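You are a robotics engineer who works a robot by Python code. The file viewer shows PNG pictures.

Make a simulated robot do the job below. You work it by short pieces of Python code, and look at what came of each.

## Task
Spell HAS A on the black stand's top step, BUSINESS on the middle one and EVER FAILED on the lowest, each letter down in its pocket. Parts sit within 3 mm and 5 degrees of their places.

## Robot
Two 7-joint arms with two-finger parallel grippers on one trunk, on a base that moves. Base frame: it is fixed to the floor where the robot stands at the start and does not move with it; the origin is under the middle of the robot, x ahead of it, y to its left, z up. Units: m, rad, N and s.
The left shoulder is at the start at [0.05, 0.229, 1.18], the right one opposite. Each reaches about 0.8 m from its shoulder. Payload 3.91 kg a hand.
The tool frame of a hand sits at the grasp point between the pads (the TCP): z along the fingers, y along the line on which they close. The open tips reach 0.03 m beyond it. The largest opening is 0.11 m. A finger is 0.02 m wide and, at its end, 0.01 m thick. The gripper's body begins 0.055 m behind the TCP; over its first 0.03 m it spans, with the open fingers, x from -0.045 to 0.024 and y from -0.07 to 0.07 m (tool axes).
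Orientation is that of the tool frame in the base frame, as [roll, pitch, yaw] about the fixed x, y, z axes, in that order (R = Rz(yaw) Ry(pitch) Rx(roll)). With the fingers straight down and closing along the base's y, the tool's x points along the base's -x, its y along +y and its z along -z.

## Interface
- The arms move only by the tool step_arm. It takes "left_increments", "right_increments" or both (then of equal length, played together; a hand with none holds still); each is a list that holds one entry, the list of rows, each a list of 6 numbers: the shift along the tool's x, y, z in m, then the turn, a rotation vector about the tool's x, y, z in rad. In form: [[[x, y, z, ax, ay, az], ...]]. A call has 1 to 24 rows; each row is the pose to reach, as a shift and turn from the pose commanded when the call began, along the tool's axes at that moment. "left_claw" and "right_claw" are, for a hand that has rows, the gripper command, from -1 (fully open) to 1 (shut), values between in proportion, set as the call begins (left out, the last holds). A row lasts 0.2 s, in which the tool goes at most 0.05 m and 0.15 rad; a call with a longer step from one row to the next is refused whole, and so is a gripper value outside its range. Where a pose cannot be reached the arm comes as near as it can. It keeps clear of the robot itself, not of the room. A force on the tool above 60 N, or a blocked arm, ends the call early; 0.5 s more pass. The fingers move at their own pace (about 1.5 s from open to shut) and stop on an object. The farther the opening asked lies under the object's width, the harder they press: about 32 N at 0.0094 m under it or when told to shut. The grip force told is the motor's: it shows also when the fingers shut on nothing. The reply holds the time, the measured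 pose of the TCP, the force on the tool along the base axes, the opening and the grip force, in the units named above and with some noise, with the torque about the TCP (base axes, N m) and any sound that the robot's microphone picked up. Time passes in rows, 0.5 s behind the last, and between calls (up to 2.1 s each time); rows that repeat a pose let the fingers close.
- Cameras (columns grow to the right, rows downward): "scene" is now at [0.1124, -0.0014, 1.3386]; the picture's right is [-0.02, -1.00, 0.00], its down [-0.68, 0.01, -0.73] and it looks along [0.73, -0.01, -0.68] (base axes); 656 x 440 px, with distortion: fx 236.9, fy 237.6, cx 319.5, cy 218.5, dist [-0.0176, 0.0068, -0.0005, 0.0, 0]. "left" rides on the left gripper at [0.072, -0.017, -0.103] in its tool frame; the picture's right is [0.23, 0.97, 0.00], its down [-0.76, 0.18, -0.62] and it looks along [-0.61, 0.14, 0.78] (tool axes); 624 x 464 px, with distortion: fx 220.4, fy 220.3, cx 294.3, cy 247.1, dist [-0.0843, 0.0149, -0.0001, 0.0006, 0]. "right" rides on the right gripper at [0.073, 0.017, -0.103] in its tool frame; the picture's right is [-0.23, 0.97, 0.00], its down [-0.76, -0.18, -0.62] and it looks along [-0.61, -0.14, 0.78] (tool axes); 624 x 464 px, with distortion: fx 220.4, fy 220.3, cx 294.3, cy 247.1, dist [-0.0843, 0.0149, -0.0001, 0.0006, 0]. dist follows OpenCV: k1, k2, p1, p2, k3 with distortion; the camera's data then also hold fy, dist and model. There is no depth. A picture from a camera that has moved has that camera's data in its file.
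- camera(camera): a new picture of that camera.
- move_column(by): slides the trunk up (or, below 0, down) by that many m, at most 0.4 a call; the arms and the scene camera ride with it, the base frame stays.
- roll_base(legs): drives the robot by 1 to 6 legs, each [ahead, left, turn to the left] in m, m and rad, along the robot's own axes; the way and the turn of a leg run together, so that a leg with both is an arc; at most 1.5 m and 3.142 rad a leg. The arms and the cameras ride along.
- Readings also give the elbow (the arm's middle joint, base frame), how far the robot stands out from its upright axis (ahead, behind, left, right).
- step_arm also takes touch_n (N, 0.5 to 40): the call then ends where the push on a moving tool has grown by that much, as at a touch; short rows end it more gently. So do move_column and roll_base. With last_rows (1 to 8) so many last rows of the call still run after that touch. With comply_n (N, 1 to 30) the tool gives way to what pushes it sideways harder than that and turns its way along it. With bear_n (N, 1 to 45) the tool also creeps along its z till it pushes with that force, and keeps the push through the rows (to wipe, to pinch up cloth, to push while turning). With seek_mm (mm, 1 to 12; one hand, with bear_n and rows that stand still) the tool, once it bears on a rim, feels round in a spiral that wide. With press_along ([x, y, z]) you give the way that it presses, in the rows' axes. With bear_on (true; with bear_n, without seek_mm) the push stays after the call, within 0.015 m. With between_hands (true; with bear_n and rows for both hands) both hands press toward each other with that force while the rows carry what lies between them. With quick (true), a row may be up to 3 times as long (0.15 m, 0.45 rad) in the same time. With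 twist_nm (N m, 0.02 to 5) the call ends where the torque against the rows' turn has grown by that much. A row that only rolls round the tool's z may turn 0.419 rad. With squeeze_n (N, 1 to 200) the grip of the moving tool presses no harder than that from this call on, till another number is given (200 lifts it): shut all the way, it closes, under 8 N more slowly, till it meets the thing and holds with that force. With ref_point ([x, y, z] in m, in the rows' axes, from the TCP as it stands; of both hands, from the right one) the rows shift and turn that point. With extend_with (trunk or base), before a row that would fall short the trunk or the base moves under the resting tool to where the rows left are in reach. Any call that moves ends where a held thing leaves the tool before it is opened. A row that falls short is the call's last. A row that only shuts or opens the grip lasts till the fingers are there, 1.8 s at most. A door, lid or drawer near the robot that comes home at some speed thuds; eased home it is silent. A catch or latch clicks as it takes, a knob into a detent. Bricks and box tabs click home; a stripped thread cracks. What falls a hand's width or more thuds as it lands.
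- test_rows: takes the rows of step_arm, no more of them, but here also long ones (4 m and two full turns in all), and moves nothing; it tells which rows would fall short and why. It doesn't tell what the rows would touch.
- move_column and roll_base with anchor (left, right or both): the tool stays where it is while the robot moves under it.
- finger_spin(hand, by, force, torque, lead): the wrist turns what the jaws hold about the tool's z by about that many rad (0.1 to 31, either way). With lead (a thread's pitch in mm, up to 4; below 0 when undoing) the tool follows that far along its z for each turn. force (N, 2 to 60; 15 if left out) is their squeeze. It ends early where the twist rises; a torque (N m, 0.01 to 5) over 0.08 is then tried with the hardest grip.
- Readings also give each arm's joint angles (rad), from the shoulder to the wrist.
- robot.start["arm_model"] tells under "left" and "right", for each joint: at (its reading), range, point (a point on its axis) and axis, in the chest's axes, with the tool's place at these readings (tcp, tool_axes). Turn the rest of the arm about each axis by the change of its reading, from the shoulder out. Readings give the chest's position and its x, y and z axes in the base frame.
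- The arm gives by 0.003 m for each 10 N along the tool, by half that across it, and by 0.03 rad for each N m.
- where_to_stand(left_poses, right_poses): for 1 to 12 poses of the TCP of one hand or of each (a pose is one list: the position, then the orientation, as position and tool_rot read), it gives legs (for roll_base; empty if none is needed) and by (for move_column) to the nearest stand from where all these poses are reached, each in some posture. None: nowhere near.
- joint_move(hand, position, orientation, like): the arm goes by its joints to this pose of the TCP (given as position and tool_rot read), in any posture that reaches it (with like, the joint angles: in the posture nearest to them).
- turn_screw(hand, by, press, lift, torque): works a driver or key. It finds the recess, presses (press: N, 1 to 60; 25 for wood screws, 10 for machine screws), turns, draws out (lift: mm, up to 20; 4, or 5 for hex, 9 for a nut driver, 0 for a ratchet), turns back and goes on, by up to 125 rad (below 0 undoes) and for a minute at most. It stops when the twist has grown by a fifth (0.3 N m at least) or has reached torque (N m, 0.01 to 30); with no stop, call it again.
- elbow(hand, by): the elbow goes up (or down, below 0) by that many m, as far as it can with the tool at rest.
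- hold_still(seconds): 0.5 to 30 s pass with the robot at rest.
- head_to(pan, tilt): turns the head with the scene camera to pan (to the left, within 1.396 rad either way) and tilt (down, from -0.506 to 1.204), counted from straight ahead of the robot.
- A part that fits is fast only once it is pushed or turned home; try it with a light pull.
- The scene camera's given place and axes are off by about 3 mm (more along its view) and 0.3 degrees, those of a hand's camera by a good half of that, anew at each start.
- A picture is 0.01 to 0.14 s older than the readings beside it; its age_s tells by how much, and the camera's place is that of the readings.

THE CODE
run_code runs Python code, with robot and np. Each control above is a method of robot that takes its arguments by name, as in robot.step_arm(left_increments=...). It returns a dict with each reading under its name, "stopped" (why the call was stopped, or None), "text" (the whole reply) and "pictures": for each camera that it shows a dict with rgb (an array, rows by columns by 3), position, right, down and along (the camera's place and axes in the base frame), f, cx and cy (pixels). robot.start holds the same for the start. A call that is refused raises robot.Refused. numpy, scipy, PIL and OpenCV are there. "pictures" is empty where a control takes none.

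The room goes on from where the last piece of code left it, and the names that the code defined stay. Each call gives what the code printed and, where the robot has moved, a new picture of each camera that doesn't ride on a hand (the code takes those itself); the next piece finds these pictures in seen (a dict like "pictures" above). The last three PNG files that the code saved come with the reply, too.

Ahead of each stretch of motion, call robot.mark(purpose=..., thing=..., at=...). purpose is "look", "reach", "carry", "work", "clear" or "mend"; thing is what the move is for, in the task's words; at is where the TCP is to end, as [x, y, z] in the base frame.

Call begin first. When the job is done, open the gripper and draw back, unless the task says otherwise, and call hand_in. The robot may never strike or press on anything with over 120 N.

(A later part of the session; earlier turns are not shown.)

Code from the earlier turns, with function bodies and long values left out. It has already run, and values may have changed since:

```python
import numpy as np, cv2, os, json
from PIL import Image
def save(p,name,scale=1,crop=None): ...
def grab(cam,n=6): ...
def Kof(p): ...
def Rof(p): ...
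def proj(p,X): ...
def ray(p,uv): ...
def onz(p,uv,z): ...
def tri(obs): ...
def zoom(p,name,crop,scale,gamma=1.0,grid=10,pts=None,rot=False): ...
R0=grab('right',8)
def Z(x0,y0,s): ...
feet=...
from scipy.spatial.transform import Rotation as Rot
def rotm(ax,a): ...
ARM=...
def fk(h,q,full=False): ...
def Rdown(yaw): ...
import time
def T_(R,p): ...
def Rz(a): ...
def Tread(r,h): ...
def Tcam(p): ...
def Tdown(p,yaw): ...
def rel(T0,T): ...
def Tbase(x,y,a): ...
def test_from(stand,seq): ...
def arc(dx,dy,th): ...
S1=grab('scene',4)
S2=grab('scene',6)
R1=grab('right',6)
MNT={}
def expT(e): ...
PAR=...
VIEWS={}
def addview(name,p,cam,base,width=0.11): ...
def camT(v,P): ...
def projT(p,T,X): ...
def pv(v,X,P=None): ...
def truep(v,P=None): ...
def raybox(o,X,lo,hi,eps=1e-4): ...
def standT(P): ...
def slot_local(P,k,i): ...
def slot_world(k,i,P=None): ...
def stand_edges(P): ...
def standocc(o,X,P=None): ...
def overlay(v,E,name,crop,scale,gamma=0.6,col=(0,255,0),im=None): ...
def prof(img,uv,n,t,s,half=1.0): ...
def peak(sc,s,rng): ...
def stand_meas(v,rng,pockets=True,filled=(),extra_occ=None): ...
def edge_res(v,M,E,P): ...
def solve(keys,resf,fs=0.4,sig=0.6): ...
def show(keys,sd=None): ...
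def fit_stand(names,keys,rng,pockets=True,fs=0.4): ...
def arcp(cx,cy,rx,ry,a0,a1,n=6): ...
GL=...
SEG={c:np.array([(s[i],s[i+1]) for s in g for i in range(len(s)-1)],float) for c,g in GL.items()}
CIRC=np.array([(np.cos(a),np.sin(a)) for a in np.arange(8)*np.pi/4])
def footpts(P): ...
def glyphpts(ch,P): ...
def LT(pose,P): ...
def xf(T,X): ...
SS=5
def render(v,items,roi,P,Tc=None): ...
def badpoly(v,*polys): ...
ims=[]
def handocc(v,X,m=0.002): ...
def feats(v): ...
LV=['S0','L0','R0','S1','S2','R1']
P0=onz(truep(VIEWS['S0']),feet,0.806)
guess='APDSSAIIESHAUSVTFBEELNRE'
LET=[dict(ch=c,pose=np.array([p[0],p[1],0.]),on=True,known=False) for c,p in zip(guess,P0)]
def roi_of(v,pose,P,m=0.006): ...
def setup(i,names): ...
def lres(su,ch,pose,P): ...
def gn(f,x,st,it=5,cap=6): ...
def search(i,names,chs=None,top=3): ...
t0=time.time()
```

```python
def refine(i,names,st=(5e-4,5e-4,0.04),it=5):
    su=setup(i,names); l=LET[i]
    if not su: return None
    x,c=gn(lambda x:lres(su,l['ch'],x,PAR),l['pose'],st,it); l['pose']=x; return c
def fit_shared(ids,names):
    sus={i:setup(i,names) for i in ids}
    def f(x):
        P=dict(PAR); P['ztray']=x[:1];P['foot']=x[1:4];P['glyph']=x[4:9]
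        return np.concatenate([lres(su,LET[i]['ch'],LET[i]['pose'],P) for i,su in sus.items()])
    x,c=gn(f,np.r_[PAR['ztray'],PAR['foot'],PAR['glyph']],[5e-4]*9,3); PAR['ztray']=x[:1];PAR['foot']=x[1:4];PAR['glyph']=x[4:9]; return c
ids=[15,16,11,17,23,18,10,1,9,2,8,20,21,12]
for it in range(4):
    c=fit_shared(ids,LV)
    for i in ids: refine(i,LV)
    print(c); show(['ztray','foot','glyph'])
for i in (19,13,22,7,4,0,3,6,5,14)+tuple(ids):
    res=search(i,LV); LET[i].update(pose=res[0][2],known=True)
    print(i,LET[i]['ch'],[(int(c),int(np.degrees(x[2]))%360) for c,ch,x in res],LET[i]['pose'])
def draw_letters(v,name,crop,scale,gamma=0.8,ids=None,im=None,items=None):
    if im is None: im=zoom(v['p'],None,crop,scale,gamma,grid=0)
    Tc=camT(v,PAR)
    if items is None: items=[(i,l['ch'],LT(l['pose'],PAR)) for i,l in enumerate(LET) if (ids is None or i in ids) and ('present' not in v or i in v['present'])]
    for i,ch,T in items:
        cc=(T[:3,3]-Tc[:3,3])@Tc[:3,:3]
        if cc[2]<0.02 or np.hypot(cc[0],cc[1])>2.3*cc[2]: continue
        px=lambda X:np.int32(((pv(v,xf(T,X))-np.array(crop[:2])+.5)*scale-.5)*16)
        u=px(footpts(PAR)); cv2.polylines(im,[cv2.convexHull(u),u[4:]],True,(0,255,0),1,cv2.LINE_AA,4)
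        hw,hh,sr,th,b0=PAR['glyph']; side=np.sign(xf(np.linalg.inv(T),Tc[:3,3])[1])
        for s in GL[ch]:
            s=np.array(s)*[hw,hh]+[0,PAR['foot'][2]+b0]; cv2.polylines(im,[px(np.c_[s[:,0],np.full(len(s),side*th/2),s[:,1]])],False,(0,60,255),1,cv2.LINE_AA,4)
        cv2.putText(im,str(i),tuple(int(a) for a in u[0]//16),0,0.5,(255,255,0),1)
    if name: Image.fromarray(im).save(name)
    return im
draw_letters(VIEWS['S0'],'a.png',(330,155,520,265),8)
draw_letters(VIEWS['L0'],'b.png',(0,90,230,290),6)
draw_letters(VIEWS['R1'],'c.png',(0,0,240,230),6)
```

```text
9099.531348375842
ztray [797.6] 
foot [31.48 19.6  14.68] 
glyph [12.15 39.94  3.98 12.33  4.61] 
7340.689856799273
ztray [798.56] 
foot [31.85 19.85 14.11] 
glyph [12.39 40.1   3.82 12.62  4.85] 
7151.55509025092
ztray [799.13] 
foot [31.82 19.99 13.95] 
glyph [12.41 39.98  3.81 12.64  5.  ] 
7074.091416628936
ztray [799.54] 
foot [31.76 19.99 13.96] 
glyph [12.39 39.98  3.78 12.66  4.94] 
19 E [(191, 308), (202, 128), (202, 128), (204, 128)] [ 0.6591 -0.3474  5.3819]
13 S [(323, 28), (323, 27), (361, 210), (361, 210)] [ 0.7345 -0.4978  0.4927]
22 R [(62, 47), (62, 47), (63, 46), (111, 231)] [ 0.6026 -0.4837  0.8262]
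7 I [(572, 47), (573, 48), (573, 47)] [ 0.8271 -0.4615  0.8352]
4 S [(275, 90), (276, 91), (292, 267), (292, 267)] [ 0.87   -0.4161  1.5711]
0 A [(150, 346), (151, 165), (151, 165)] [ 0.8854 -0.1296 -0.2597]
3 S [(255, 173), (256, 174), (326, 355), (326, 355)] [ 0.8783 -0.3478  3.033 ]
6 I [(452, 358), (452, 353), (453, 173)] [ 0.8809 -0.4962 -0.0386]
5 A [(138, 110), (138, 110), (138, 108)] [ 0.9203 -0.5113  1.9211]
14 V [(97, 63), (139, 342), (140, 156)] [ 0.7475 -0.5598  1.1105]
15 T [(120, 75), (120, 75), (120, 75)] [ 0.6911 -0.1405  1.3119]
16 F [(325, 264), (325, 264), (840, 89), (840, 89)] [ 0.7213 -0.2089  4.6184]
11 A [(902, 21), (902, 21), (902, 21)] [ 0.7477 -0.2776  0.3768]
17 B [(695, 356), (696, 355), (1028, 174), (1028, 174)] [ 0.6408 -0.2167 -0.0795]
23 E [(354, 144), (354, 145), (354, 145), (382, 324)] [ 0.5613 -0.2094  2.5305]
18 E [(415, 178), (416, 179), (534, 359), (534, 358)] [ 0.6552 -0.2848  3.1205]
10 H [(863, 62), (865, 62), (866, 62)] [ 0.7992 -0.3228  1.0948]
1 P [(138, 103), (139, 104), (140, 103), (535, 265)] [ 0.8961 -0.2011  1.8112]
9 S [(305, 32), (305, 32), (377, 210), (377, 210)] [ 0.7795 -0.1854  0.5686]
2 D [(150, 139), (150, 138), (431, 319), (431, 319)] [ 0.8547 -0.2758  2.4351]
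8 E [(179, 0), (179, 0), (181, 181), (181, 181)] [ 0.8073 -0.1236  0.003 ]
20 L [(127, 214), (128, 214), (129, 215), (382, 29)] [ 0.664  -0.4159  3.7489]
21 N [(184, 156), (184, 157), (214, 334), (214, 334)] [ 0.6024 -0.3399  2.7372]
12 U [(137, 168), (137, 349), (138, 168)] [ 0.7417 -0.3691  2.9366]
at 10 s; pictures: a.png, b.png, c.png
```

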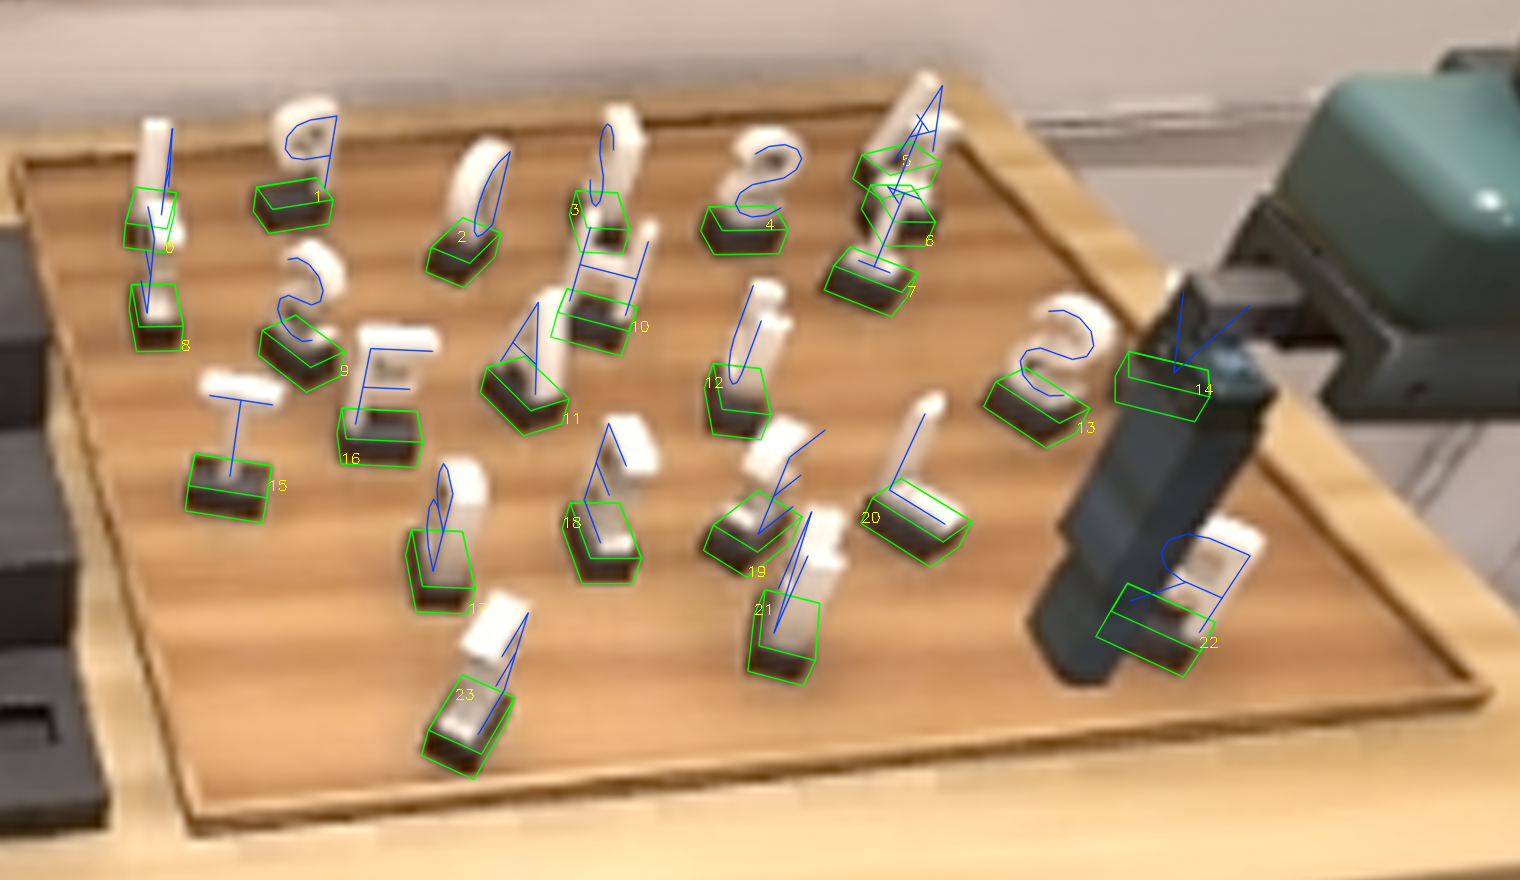

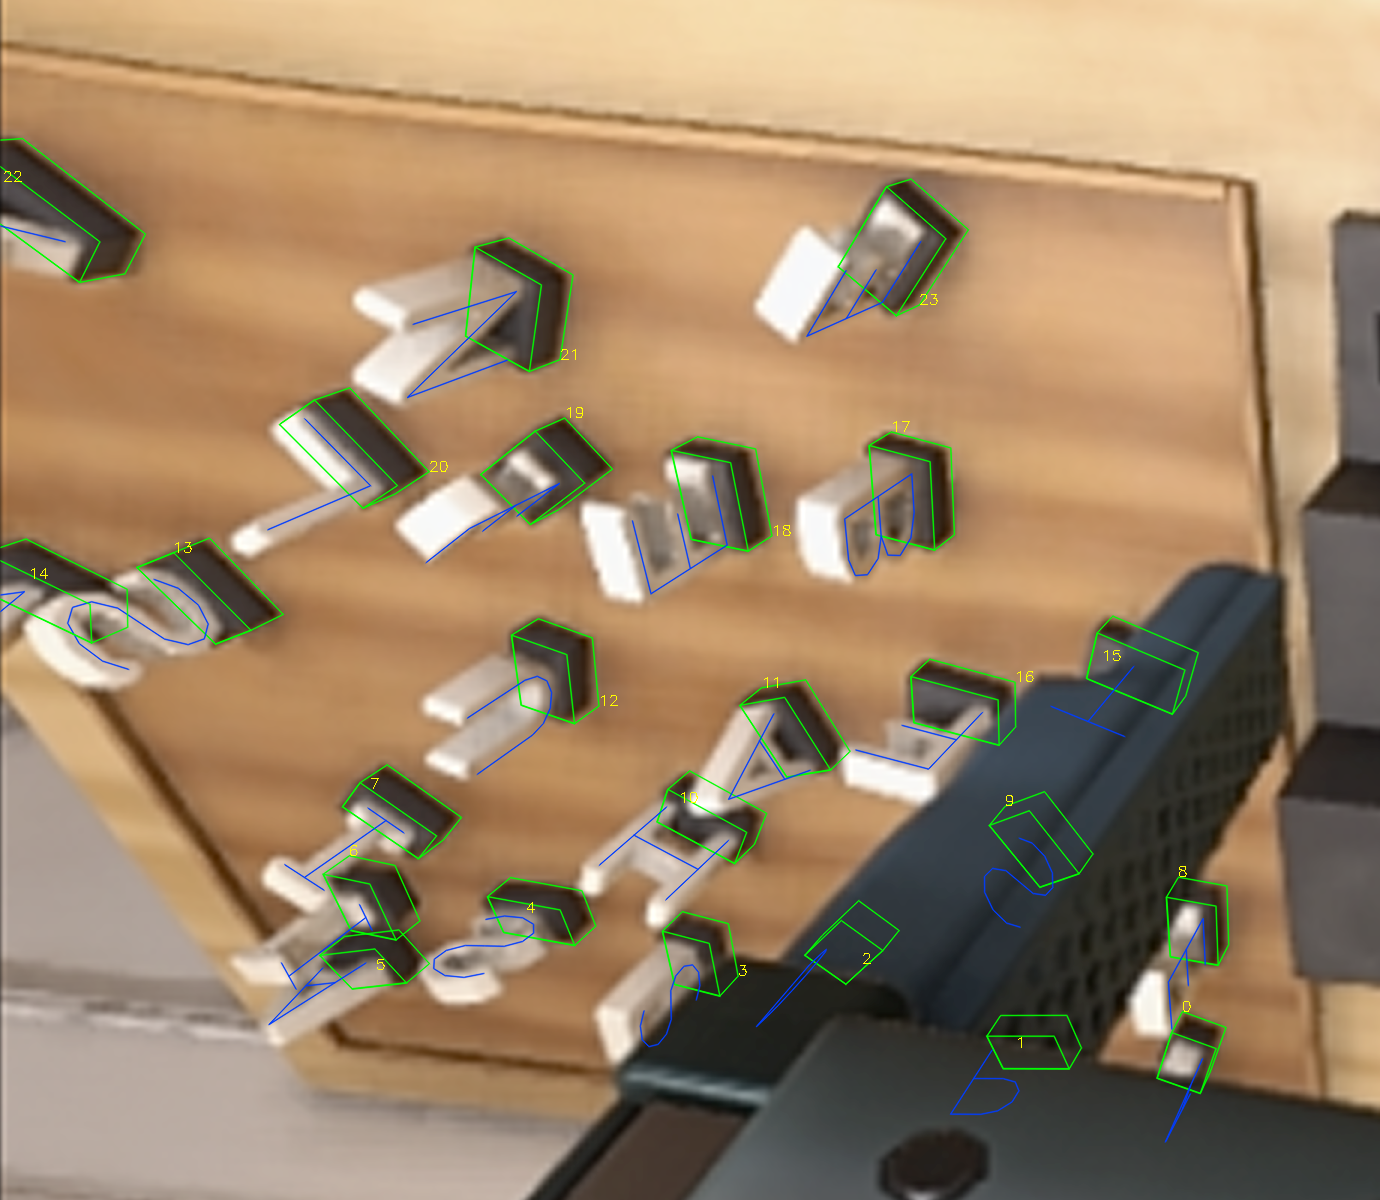

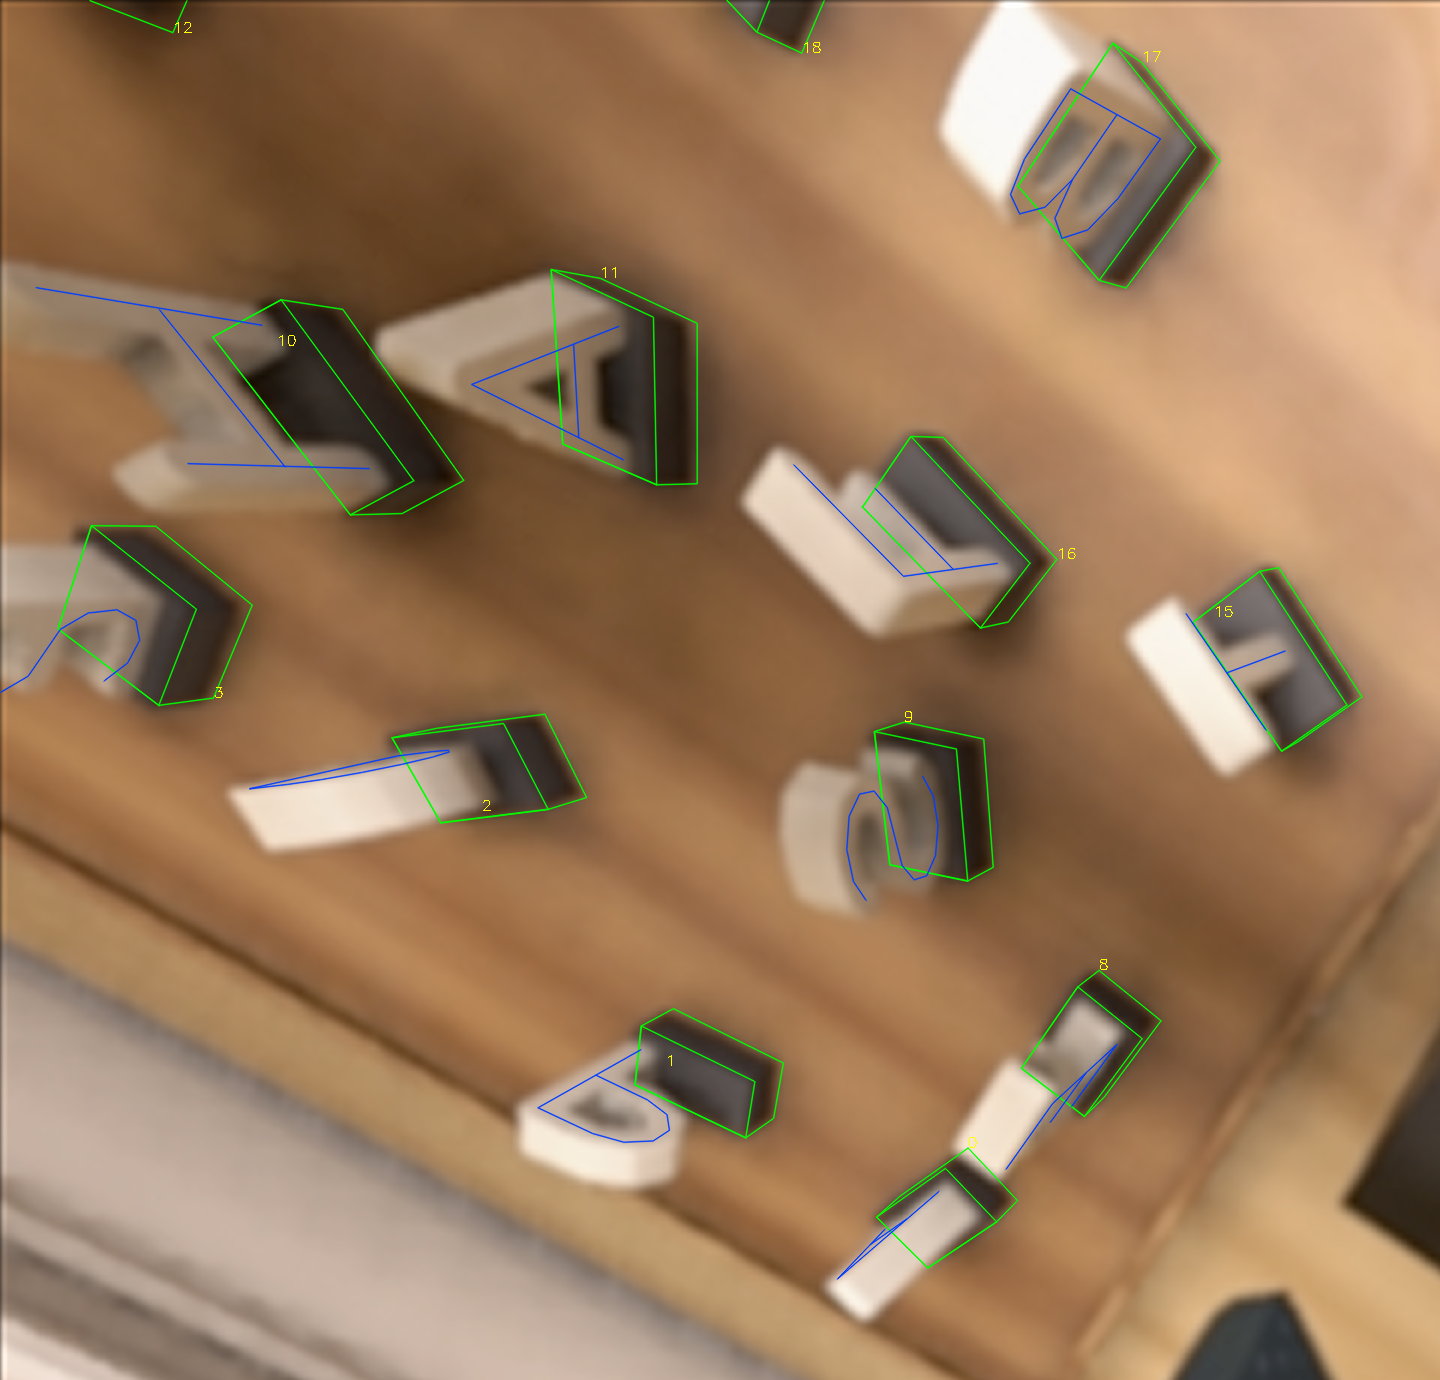

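```python
CH=T_(Rz(1.042),[0.1565,-0.208,1.1795])
def jac(h,q):
    p,R,pts,axs=fk(h,q,True); return p,R,pts,np.vstack([np.cross(axs,p-pts).T,axs.T])
def ik(h,T,q,it=40,lim=True,null=None):
    q=np.array(q,float); rng=ARM[h]['rng']
    for _ in range(it):
        p,R,pts,J=jac(h,q); e=np.r_[T[:3,3]-p,0.3*Rot.from_matrix(T[:3,:3]@R.T).as_rotvec()]; J[3:]*=0.3
        if np.linalg.norm(e)<1e-5: break
        dq=J.T@np.linalg.solve(J@J.T+1e-4*np.eye(6),e); dq/=max(1,np.abs(dq).max()/0.4); q+=dq
        if lim: q=np.clip(q,rng[:,0],rng[:,1])
    return q,np.linalg.norm(e),pts
rs=np.random.RandomState(0)
def sols(Tw,CH,n=60):
    T=np.linalg.inv(CH)@Tw; rng=ARM['right']['rng']; out=[]
    for _ in range(n):
        q,e,pts=ik('right',T,rs.uniform(rng[:,0],rng[:,1]))
        if e<1e-4: out.append((np.minimum(q-rng[:,0],rng[:,1]-q).min(),q,xf(CH,pts[3])))
    return out
YP=PAR['spose'][2]+1.5*np.pi
for nm,Tw in (('Hpock',Tdown(slot_world(2,0)+[0,0,0.052],YP)),('Apock',Tdown(slot_world(2,4)+[0,0,0.052],YP)),('H',Tdown([0.8,-0.323,0.864],np.radians(240))),('A5',Tdown([0.92,-0.511,0.864],np.radians(290))),('V',Tdown([0.7475,-0.56,0.864],np.radians(243))),('R',Tdown([0.6,-0.484,0.864],np.radians(47))),('E23',Tdown([0.561,-0.209,0.864],np.radians(144)))):
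    S=sols(Tw,CH); print(nm,Tw[:3,3],len(S))
    for br in (0,1):
        for w in (1,-1):
            s=[x for x in S if (x[1][1]>np.pi/2)==br and np.sign(x[1][5])==w and x[2][2]>1.05]
            if s: b=max(s,key=lambda x:x[0]); print('  ','PQ'[br],w,len(s),round(b[0],2),np.round(b[1],2),np.round(b[2],2))
```

```text
Hpock [0.6721 0.2449 0.9571] 28
   P 1 14 0.29 [ 1.35  0.15 -0.78  0.48 -2.35  1.69  2.71] [ 0.56 -0.03  1.13]
   P -1 14 0.44 [ 1.61  0.2  -1.99  0.48  1.95 -1.42 -0.38] [ 0.57 -0.04  1.18]
Apock [0.6872 0.0879 0.9571] 22
   P 1 3 0.03 [ 2.08  0.66 -2.53  1.46 -1.04  1.05  2.98] [ 0.65 -0.18  1.29]
   P -1 8 0.56 [ 1.78  0.84 -2.    1.46  1.75 -1.32 -0.06] [ 0.68 -0.2   1.22]
   Q -1 4 0.06 [-1.04  2.5   0.57  1.46  2.14 -1.02 -0.18] [ 0.65 -0.17  1.29]
H [ 0.8   -0.323  0.864] 38
   P 1 4 0.67 [1.44 0.32 1.89 1.66 1.73 1.31 1.11] [ 0.62 -0.09  1.13]
   P -1 5 0.66 [ 1.39  0.31  1.87  1.66 -1.38 -1.35 -2.02] [ 0.62 -0.09  1.12]
   Q 1 8 0.48 [-0.33  2.09 -0.87  1.66 -0.63  0.51  2.47] [ 0.65 -0.37  1.31]
   Q -1 12 0.69 [ 1.05  1.87 -1.64  1.66  1.69 -0.99 -0.26] [ 0.61 -0.49  1.22]
A5 [ 0.92  -0.511  0.864] 31
   P 1 12 0.47 [0.79 1.1  1.83 0.5  2.12 1.49 0.6 ] [ 0.67 -0.35  1.09]
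   P -1 8 0.47 [ 0.72  1.09  1.76  0.5  -0.88 -1.52 -2.52] [ 0.66 -0.35  1.08]
   Q 1 7 0.47 [ 0.31  1.57 -1.36  0.5  -0.59  1.15  0.96] [ 0.65 -0.43  1.16]
   Q -1 4 0.3 [ 0.01  1.57 -1.06  0.5   2.56 -1.14 -2.18] [ 0.65 -0.43  1.16]
V [ 0.7475 -0.56    0.864 ] 41
   P 1 5 0.66 [1.85 1.07 1.91 1.47 1.35 1.01 0.63] [ 0.69 -0.31  1.21]
   P -1 4 0.56 [ 2.19  1.11  1.79  1.47 -2.01 -0.85 -2.44] [ 0.68 -0.34  1.25]
   Q 1 10 0.56 [-0.34  2.   -1.6   1.47  0.65  0.64  0.95] [ 0.65 -0.39  1.28]
   Q -1 13 0.53 [-0.52  2.   -1.53  1.47 -2.33 -0.69 -2.29] [ 0.66 -0.38  1.28]
R [ 0.6   -0.484  0.864] 33
   P 1 7 0.34 [ 1.22  0.65  2.09  2.15  1.97  1.48 -2.67] [ 0.66 -0.19  1.09]
   P -1 3 0.36 [ 2.13  0.93  1.83  2.15 -1.46 -0.79  0.28] [ 0.68 -0.29  1.27]
   Q 1 9 0.34 [ 0.12  2.22 -1.85  2.15  1.    0.13 -2.52] [ 0.59 -0.43  1.35]
   Q -1 7 0.36 [-0.58  2.17 -1.52  2.15 -1.58 -0.53  0.26] [ 0.65 -0.34  1.31]
E23 [ 0.561 -0.209  0.864] 23
   P 1 1 0.02 [-0.87  1.01  0.46  2.5  -2.17  1.57 -0.91] [ 0.56 -0.51  1.06]
   P -1 4 0.02 [-1.11  1.2   0.58  2.49  1.02 -1.39  2.35] [ 0.59 -0.5   1.12]
   Q 1 2 0.02 [ 1.39  1.78 -2.03  2.5  -2.08  1.17 -0.66] [ 0.62 -0.48  1.18]
   Q -1 11 0.02 [-0.15  1.89 -0.67  2.49  1.05 -0.84  2.71] [ 0.65 -0.41  1.26]
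at 10 s; pictures: none, as the robot has not moved
```

```python
LOG=[]; PAIRS=[]; BASE=[1]
def tcp_of(p,h='right'): return Tcam(p)@np.linalg.inv(MNT[h])
def yaw_of(T): return np.arctan2(T[1,0],T[0,0])
def tilt_of(T): return np.degrees(Rot.from_matrix(T[:3,:3]@Rdown(yaw_of(T)).T).as_rotvec())
ST={'cmd':tcp_of(R1),'yaw':yaw_of(tcp_of(R1))%(2*np.pi),'width':0.11}
print(ST['cmd'],np.degrees(ST['yaw']))
def claw(w): return float(np.clip(1-w/0.055,-1,1))
def resample(P,Y,vmax=0.046,wmax=0.142,ease=(0.35,0.7),ease_end=(0.25,0.55,0.8),nmax=24):
    d=np.maximum(np.linalg.norm(np.diff(P,axis=0),axis=1)/vmax,np.abs(np.diff(Y))/wmax); s=np.r_[0,np.cumsum(d)]
    for n in range(1,200):
        w=np.ones(n)
        for j,e in enumerate(ease):
            if j<n: w[j]=min(w[j],e)
        for j,e in enumerate(ease_end):
            if j<n: w[n-1-j]=min(w[n-1-j],e)
        if w.sum()>=s[-1]: break
    t=np.cumsum(w)/w.sum()*s[-1]
    return np.stack([np.interp(t,s,P[:,k]) for k in range(3)],1),np.interp(t,s,Y)
def line(p0,y0,p1,y1,**k):
    t=np.linspace(0,1,50); return resample(np.array(p0)+(np.array(p1)-np.array(p0))*t[:,None],y0+(y1-y0)*t,**k)
def rows_of(P,Y,cmd=None):
    cmd=ST['cmd'] if cmd is None else cmd
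    return [rel(cmd,Tdown(p,y)) for p,y in zip(P,Y)]
def brief(r):
    print('t',r['clock'],'stop',r['stopped'],'pos',r['right_position'],'F',r['right_wrist_force'],'M',r['right_moment'],'w',r['right_width'],'g',r['right_grasp_force'],'\n  q',r['right_joint angles'],'elb',r['right_elbow'],'chest',r['chest position'])
    known=('clock','left_','right_','trunk travel','robot x','stands out','chest ','head pan')
    for l in r['text'].split('\n'):
        if not l.startswith(known): print('  >>',l)
def go(P,Y,width=None,test=True,**k):
    rows=rows_of(P,Y)
    if test:
        t=robot.test_rows(right_increments=[rows])['text']
        if 'every row is in reach' not in t: raise RuntimeError(t)
    if width is not None: k['right_claw']=claw(width)
    r=robot.step_arm(right_increments=[rows],**k); LOG.append(r); ST['r']=r; ST['width']=r['right_width']
    ST['cmd']=Tdown(P[-1],Y[-1]); ST['yaw']=Y[-1]; brief(r); return r
NV=[2]
def look(n=4,feat=True):
    p=grab('right',n); name='R%d'%NV[0]; NV[0]+=1; v=addview(name,p,'right',BASE[0],ST['width']); v['present']={i for i,l in enumerate(LET) if l['on']}; v['name']=name
    T=tcp_of(p); v['tcp']=T; PAIRS.append((Tread(ST['r'],'right'),Tcam(p)))
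    print(name,'tcp-cmd mm',np.round((T[:3,3]-ST['cmd'][:3,3])*1000,2),'rot deg',np.round(np.degrees(Rot.from_matrix(T[:3,:3]@ST['cmd'][:3,:3].T).as_rotvec()),2),'drift',np.round(np.ptp([q['position'] for q in p['all']],axis=0)*1000,2))
    if feat: feats(v)
    return v
H=LET[10]; yH=H['pose'][2]+np.pi
seq=[([0.795,-0.325,0.99],yH),([0.8,-0.323,0.864],yH),([0.8,-0.323,0.95],yH),([0.74,-0.1,1.03],(yH+YP)/2),(slot_world(2,0)+[0,0,0.12],YP),(slot_world(2,0)+[0,0,0.052],YP)]
print(robot.test_rows(right_increments=[rows_of(*zip(*seq))])['text'])
tgt=np.array([0.795,-0.325,0.99])
P,Y=line(ST['cmd'][:3,3],ST['yaw'],tgt,yH); print(len(P))
robot.mark(purpose='reach',thing='letter H',at=[0.799,-0.323,0.864])
r=go(P,Y,width=0.034)
v=look(6); save(v['p'],'r.png',2)
```

```text
[[-0.5029 -0.8643 -0.0025  0.6319]
 [-0.8643  0.5029  0.0005 -0.0297]
 [ 0.0009  0.0024 -1.      1.0546]
 [ 0.      0.      0.      1.    ]] 239.8058067645509
every row is in reach
10
t 12.6 stop None pos [0.7959, -0.3256, 0.9918] F [-1.0, -0.1, 0.8] M [0.0, 0.01, 0.0] w 0.0335 g 0.0 
  q [0.597, 2.142, -1.112, 1.775, 1.993, -1.094, -0.396] elb [0.5732, -0.4826, 1.3119] chest [0.1562, -0.2081, 1.18]
  >> right joints allow a turn about the tool's z of: [3.84, -2.618]
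R2 tcp-cmd mm [ 0.34 -0.52  0.97] rot deg [ 0.08  0.13 -0.32] drift [0. 0. 0.]
at 13 s; pictures: scene, r.png
```

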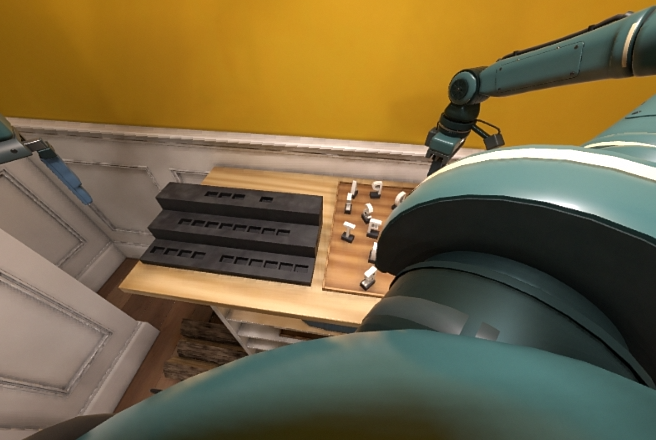

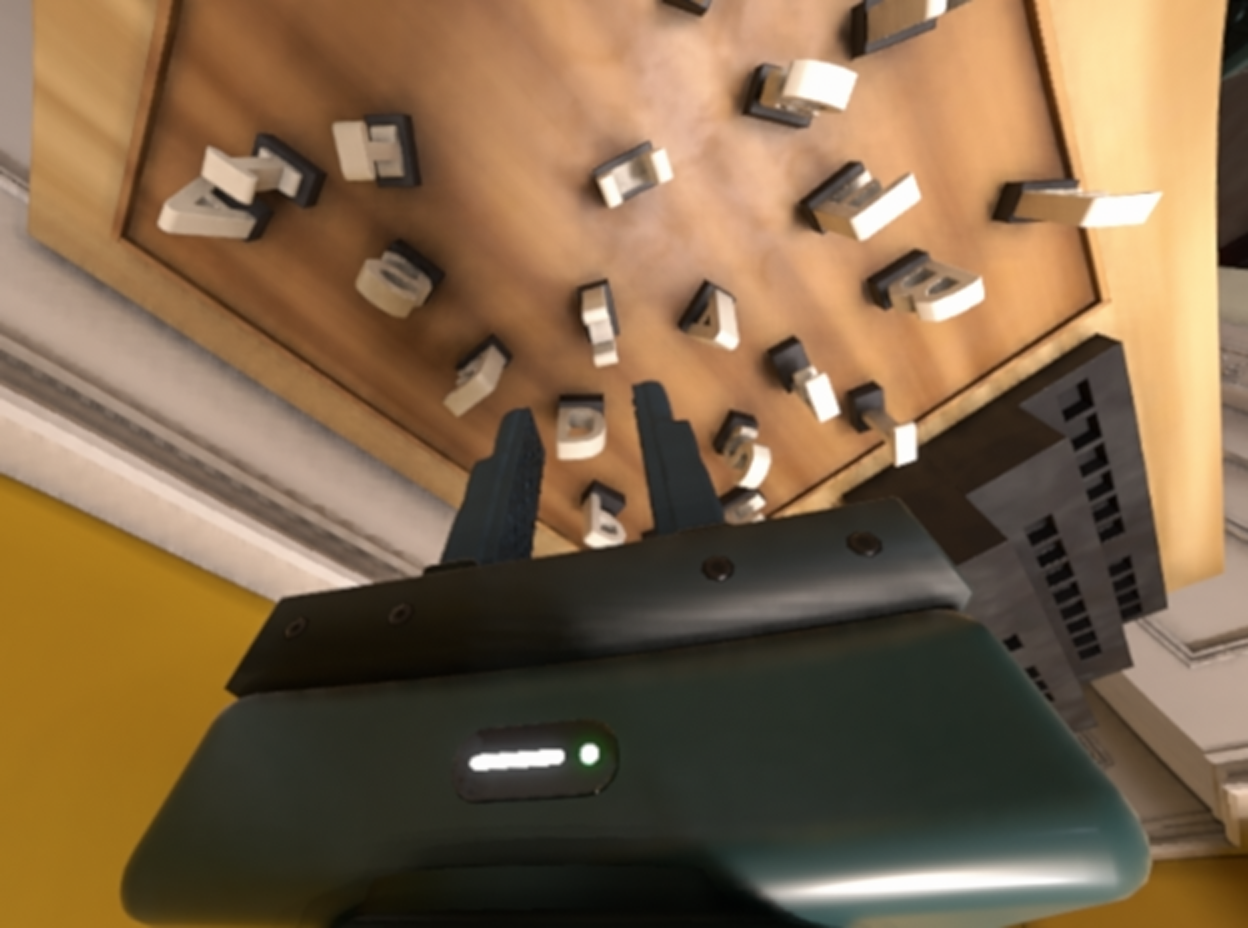

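```python
PAIRS+= [(Tread(robot.start,'right'),Tcam(R0)),(T_(Rot.from_euler('xyz',[-3.141,0,-2.099]).as_matrix(),[0.6321,-0.0295,1.0546]),Tcam(R1)),(T_(Rot.from_euler('xyz',[-3.141,0,-2.099]).as_matrix(),[0.6317,-0.03,1.0549]),Tcam(R1))]
def upd_mnt(verbose=False):
    Ms=[np.linalg.inv(a)@b for a,b in PAIRS]
    R=Rot.from_matrix([m[:3,:3] for m in Ms]).mean(); t=np.mean([m[:3,3] for m in Ms],0)
    if verbose:
        for m in Ms: print(m[:3,3]*1000,(Rot.from_matrix(m[:3,:3])*R.inv()).as_rotvec()*1000)
    MNT['right']=T_(R.as_matrix(),t)
upd_mnt(True); print(MNT['right'])
VIEWS['R2']['tcp']=tcp_of(VIEWS['R2']['p']); print(VIEWS['R2']['tcp'][:3,3],tilt_of(VIEWS['R2']['tcp']))
names=list(VIEWS); keys=['E_scene','E_left','E_right','B1','spose','sdim','pock']
for rng,fs in ((3,1),(1.5,0.4)): sd=fit_stand(names,keys,rng,True,fs)
show(keys,sd)
LV.append('R2')
for n in LV: feats(VIEWS[n])
allch='AHEFTILNVUSPRBDOC'
for i in (19,3,22,6,8,23):
    res=search(i,LV,allch,2); print(i,[(ch,int(c),int(np.degrees(x[2]))%360) for c,ch,x in res[:7]])
zoom(VIEWS['R2']['p'],'a.png',(60,40,340,290),5,0.9)
zoom(VIEWS['R2']['p'],'b.png',(320,0,600,270),5,0.9)
```

```text
[  72.0466   17.4663 -102.1444] [ 0.6161 -0.0861 -0.6689]
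[  72.443    17.4727 -102.4622] [ 2.1133  0.1206 -0.8298]
[  72.0845   16.9245 -103.01  ] [-1.3647 -0.0172  0.7493]
[  71.4511   16.8312 -102.71  ] [-1.3647 -0.0172  0.7493]
[[-0.2258 -0.7616 -0.6075  0.072 ]
 [ 0.9742 -0.1773 -0.1399  0.0172]
 [-0.0012 -0.6234  0.7819 -0.1026]
 [ 0.      0.      0.      1.    ]]
[ 0.7956 -0.3255  0.9914] [0.0811 0.0205 0.    ]
{'S0': (533, 0.09), 'L0': (373, 0.1), 'R0': (294, 0.11), 'S1': (480, 0.05), 'S2': (512, 0.07), 'L1': (357, 0.09), 'R1': (184, 0.15), 'R2': (160, 0.16)}
{'S0': (532, 0.09), 'L0': (374, 0.1), 'R0': (307, 0.1), 'S1': (479, 0.05), 'S2': (502, 0.06), 'L1': (353, 0.08), 'R1': (182, 0.13), 'R2': (172, 0.15)}
E_scene [ 0.95  3.32  8.32 -3.52 -0.12  3.  ] +-[0.81 1.12 0.84 1.18 1.17 0.52]
E_left [-0.15 -1.01 -0.66  2.78  4.23 -4.56] +-[0.59 0.85 0.97 1.26 0.95 0.75]
E_right [ 0.27  1.43 -2.23 -2.18 -0.13 -1.97] +-[0.48 0.86 1.01 1.25 0.8  0.56]
B1 [ 1.88 -1.33  1.2 ] +-[0.37 0.39 0.8 ]
spose [502.91 150.21  97.43 797.56] +-[0.44 0.42 0.88 1.17]
sdim [452.67  70.54  18.31  45.43] +-[0.46 0.09 0.23 0.08]
pock [39.29 32.93 21.31 34.84 -0.12 11.28  0.01] +-[0.05 0.32 0.24 0.11 0.24 0.19 0.28]
19 [('S', 1940, 310), ('S', 1942, 310), ('S', 1943, 129), ('D', 1960, 310), ('D', 1961, 310), ('C', 1971, 130), ('B', 1987, 309)]
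3 [('E', 478, 354), ('E', 481, 353), ('B', 533, 353), ('B', 534, 354), ('R', 549, 352), ('D', 555, 354), ('D', 558, 352)]
22 [('R', 93, 46), ('R', 129, 229), ('R', 129, 229), ('N', 155, 48), ('A', 171, 48), ('A', 171, 48), ('N', 180, 228)]
6 [('F', 2091, 338), ('C', 2132, 106), ('F', 2143, 330), ('B', 2158, 116), ('E', 2191, 116), ('D', 2194, 116), ('B', 2243, 295)]
8 [('R', 535, 180), ('F', 541, 0), ('F', 542, 0), ('N', 544, 179), ('E', 549, 0), ('E', 549, 0), ('E', 559, 180)]
23 [('E', 1062, 143), ('E', 1062, 143), ('E', 1069, 324), ('R', 1097, 143), ('B', 1108, 323), ('B', 1110, 323), ('B', 1133, 143)]
at 13 s; pictures: a.png, b.png
```

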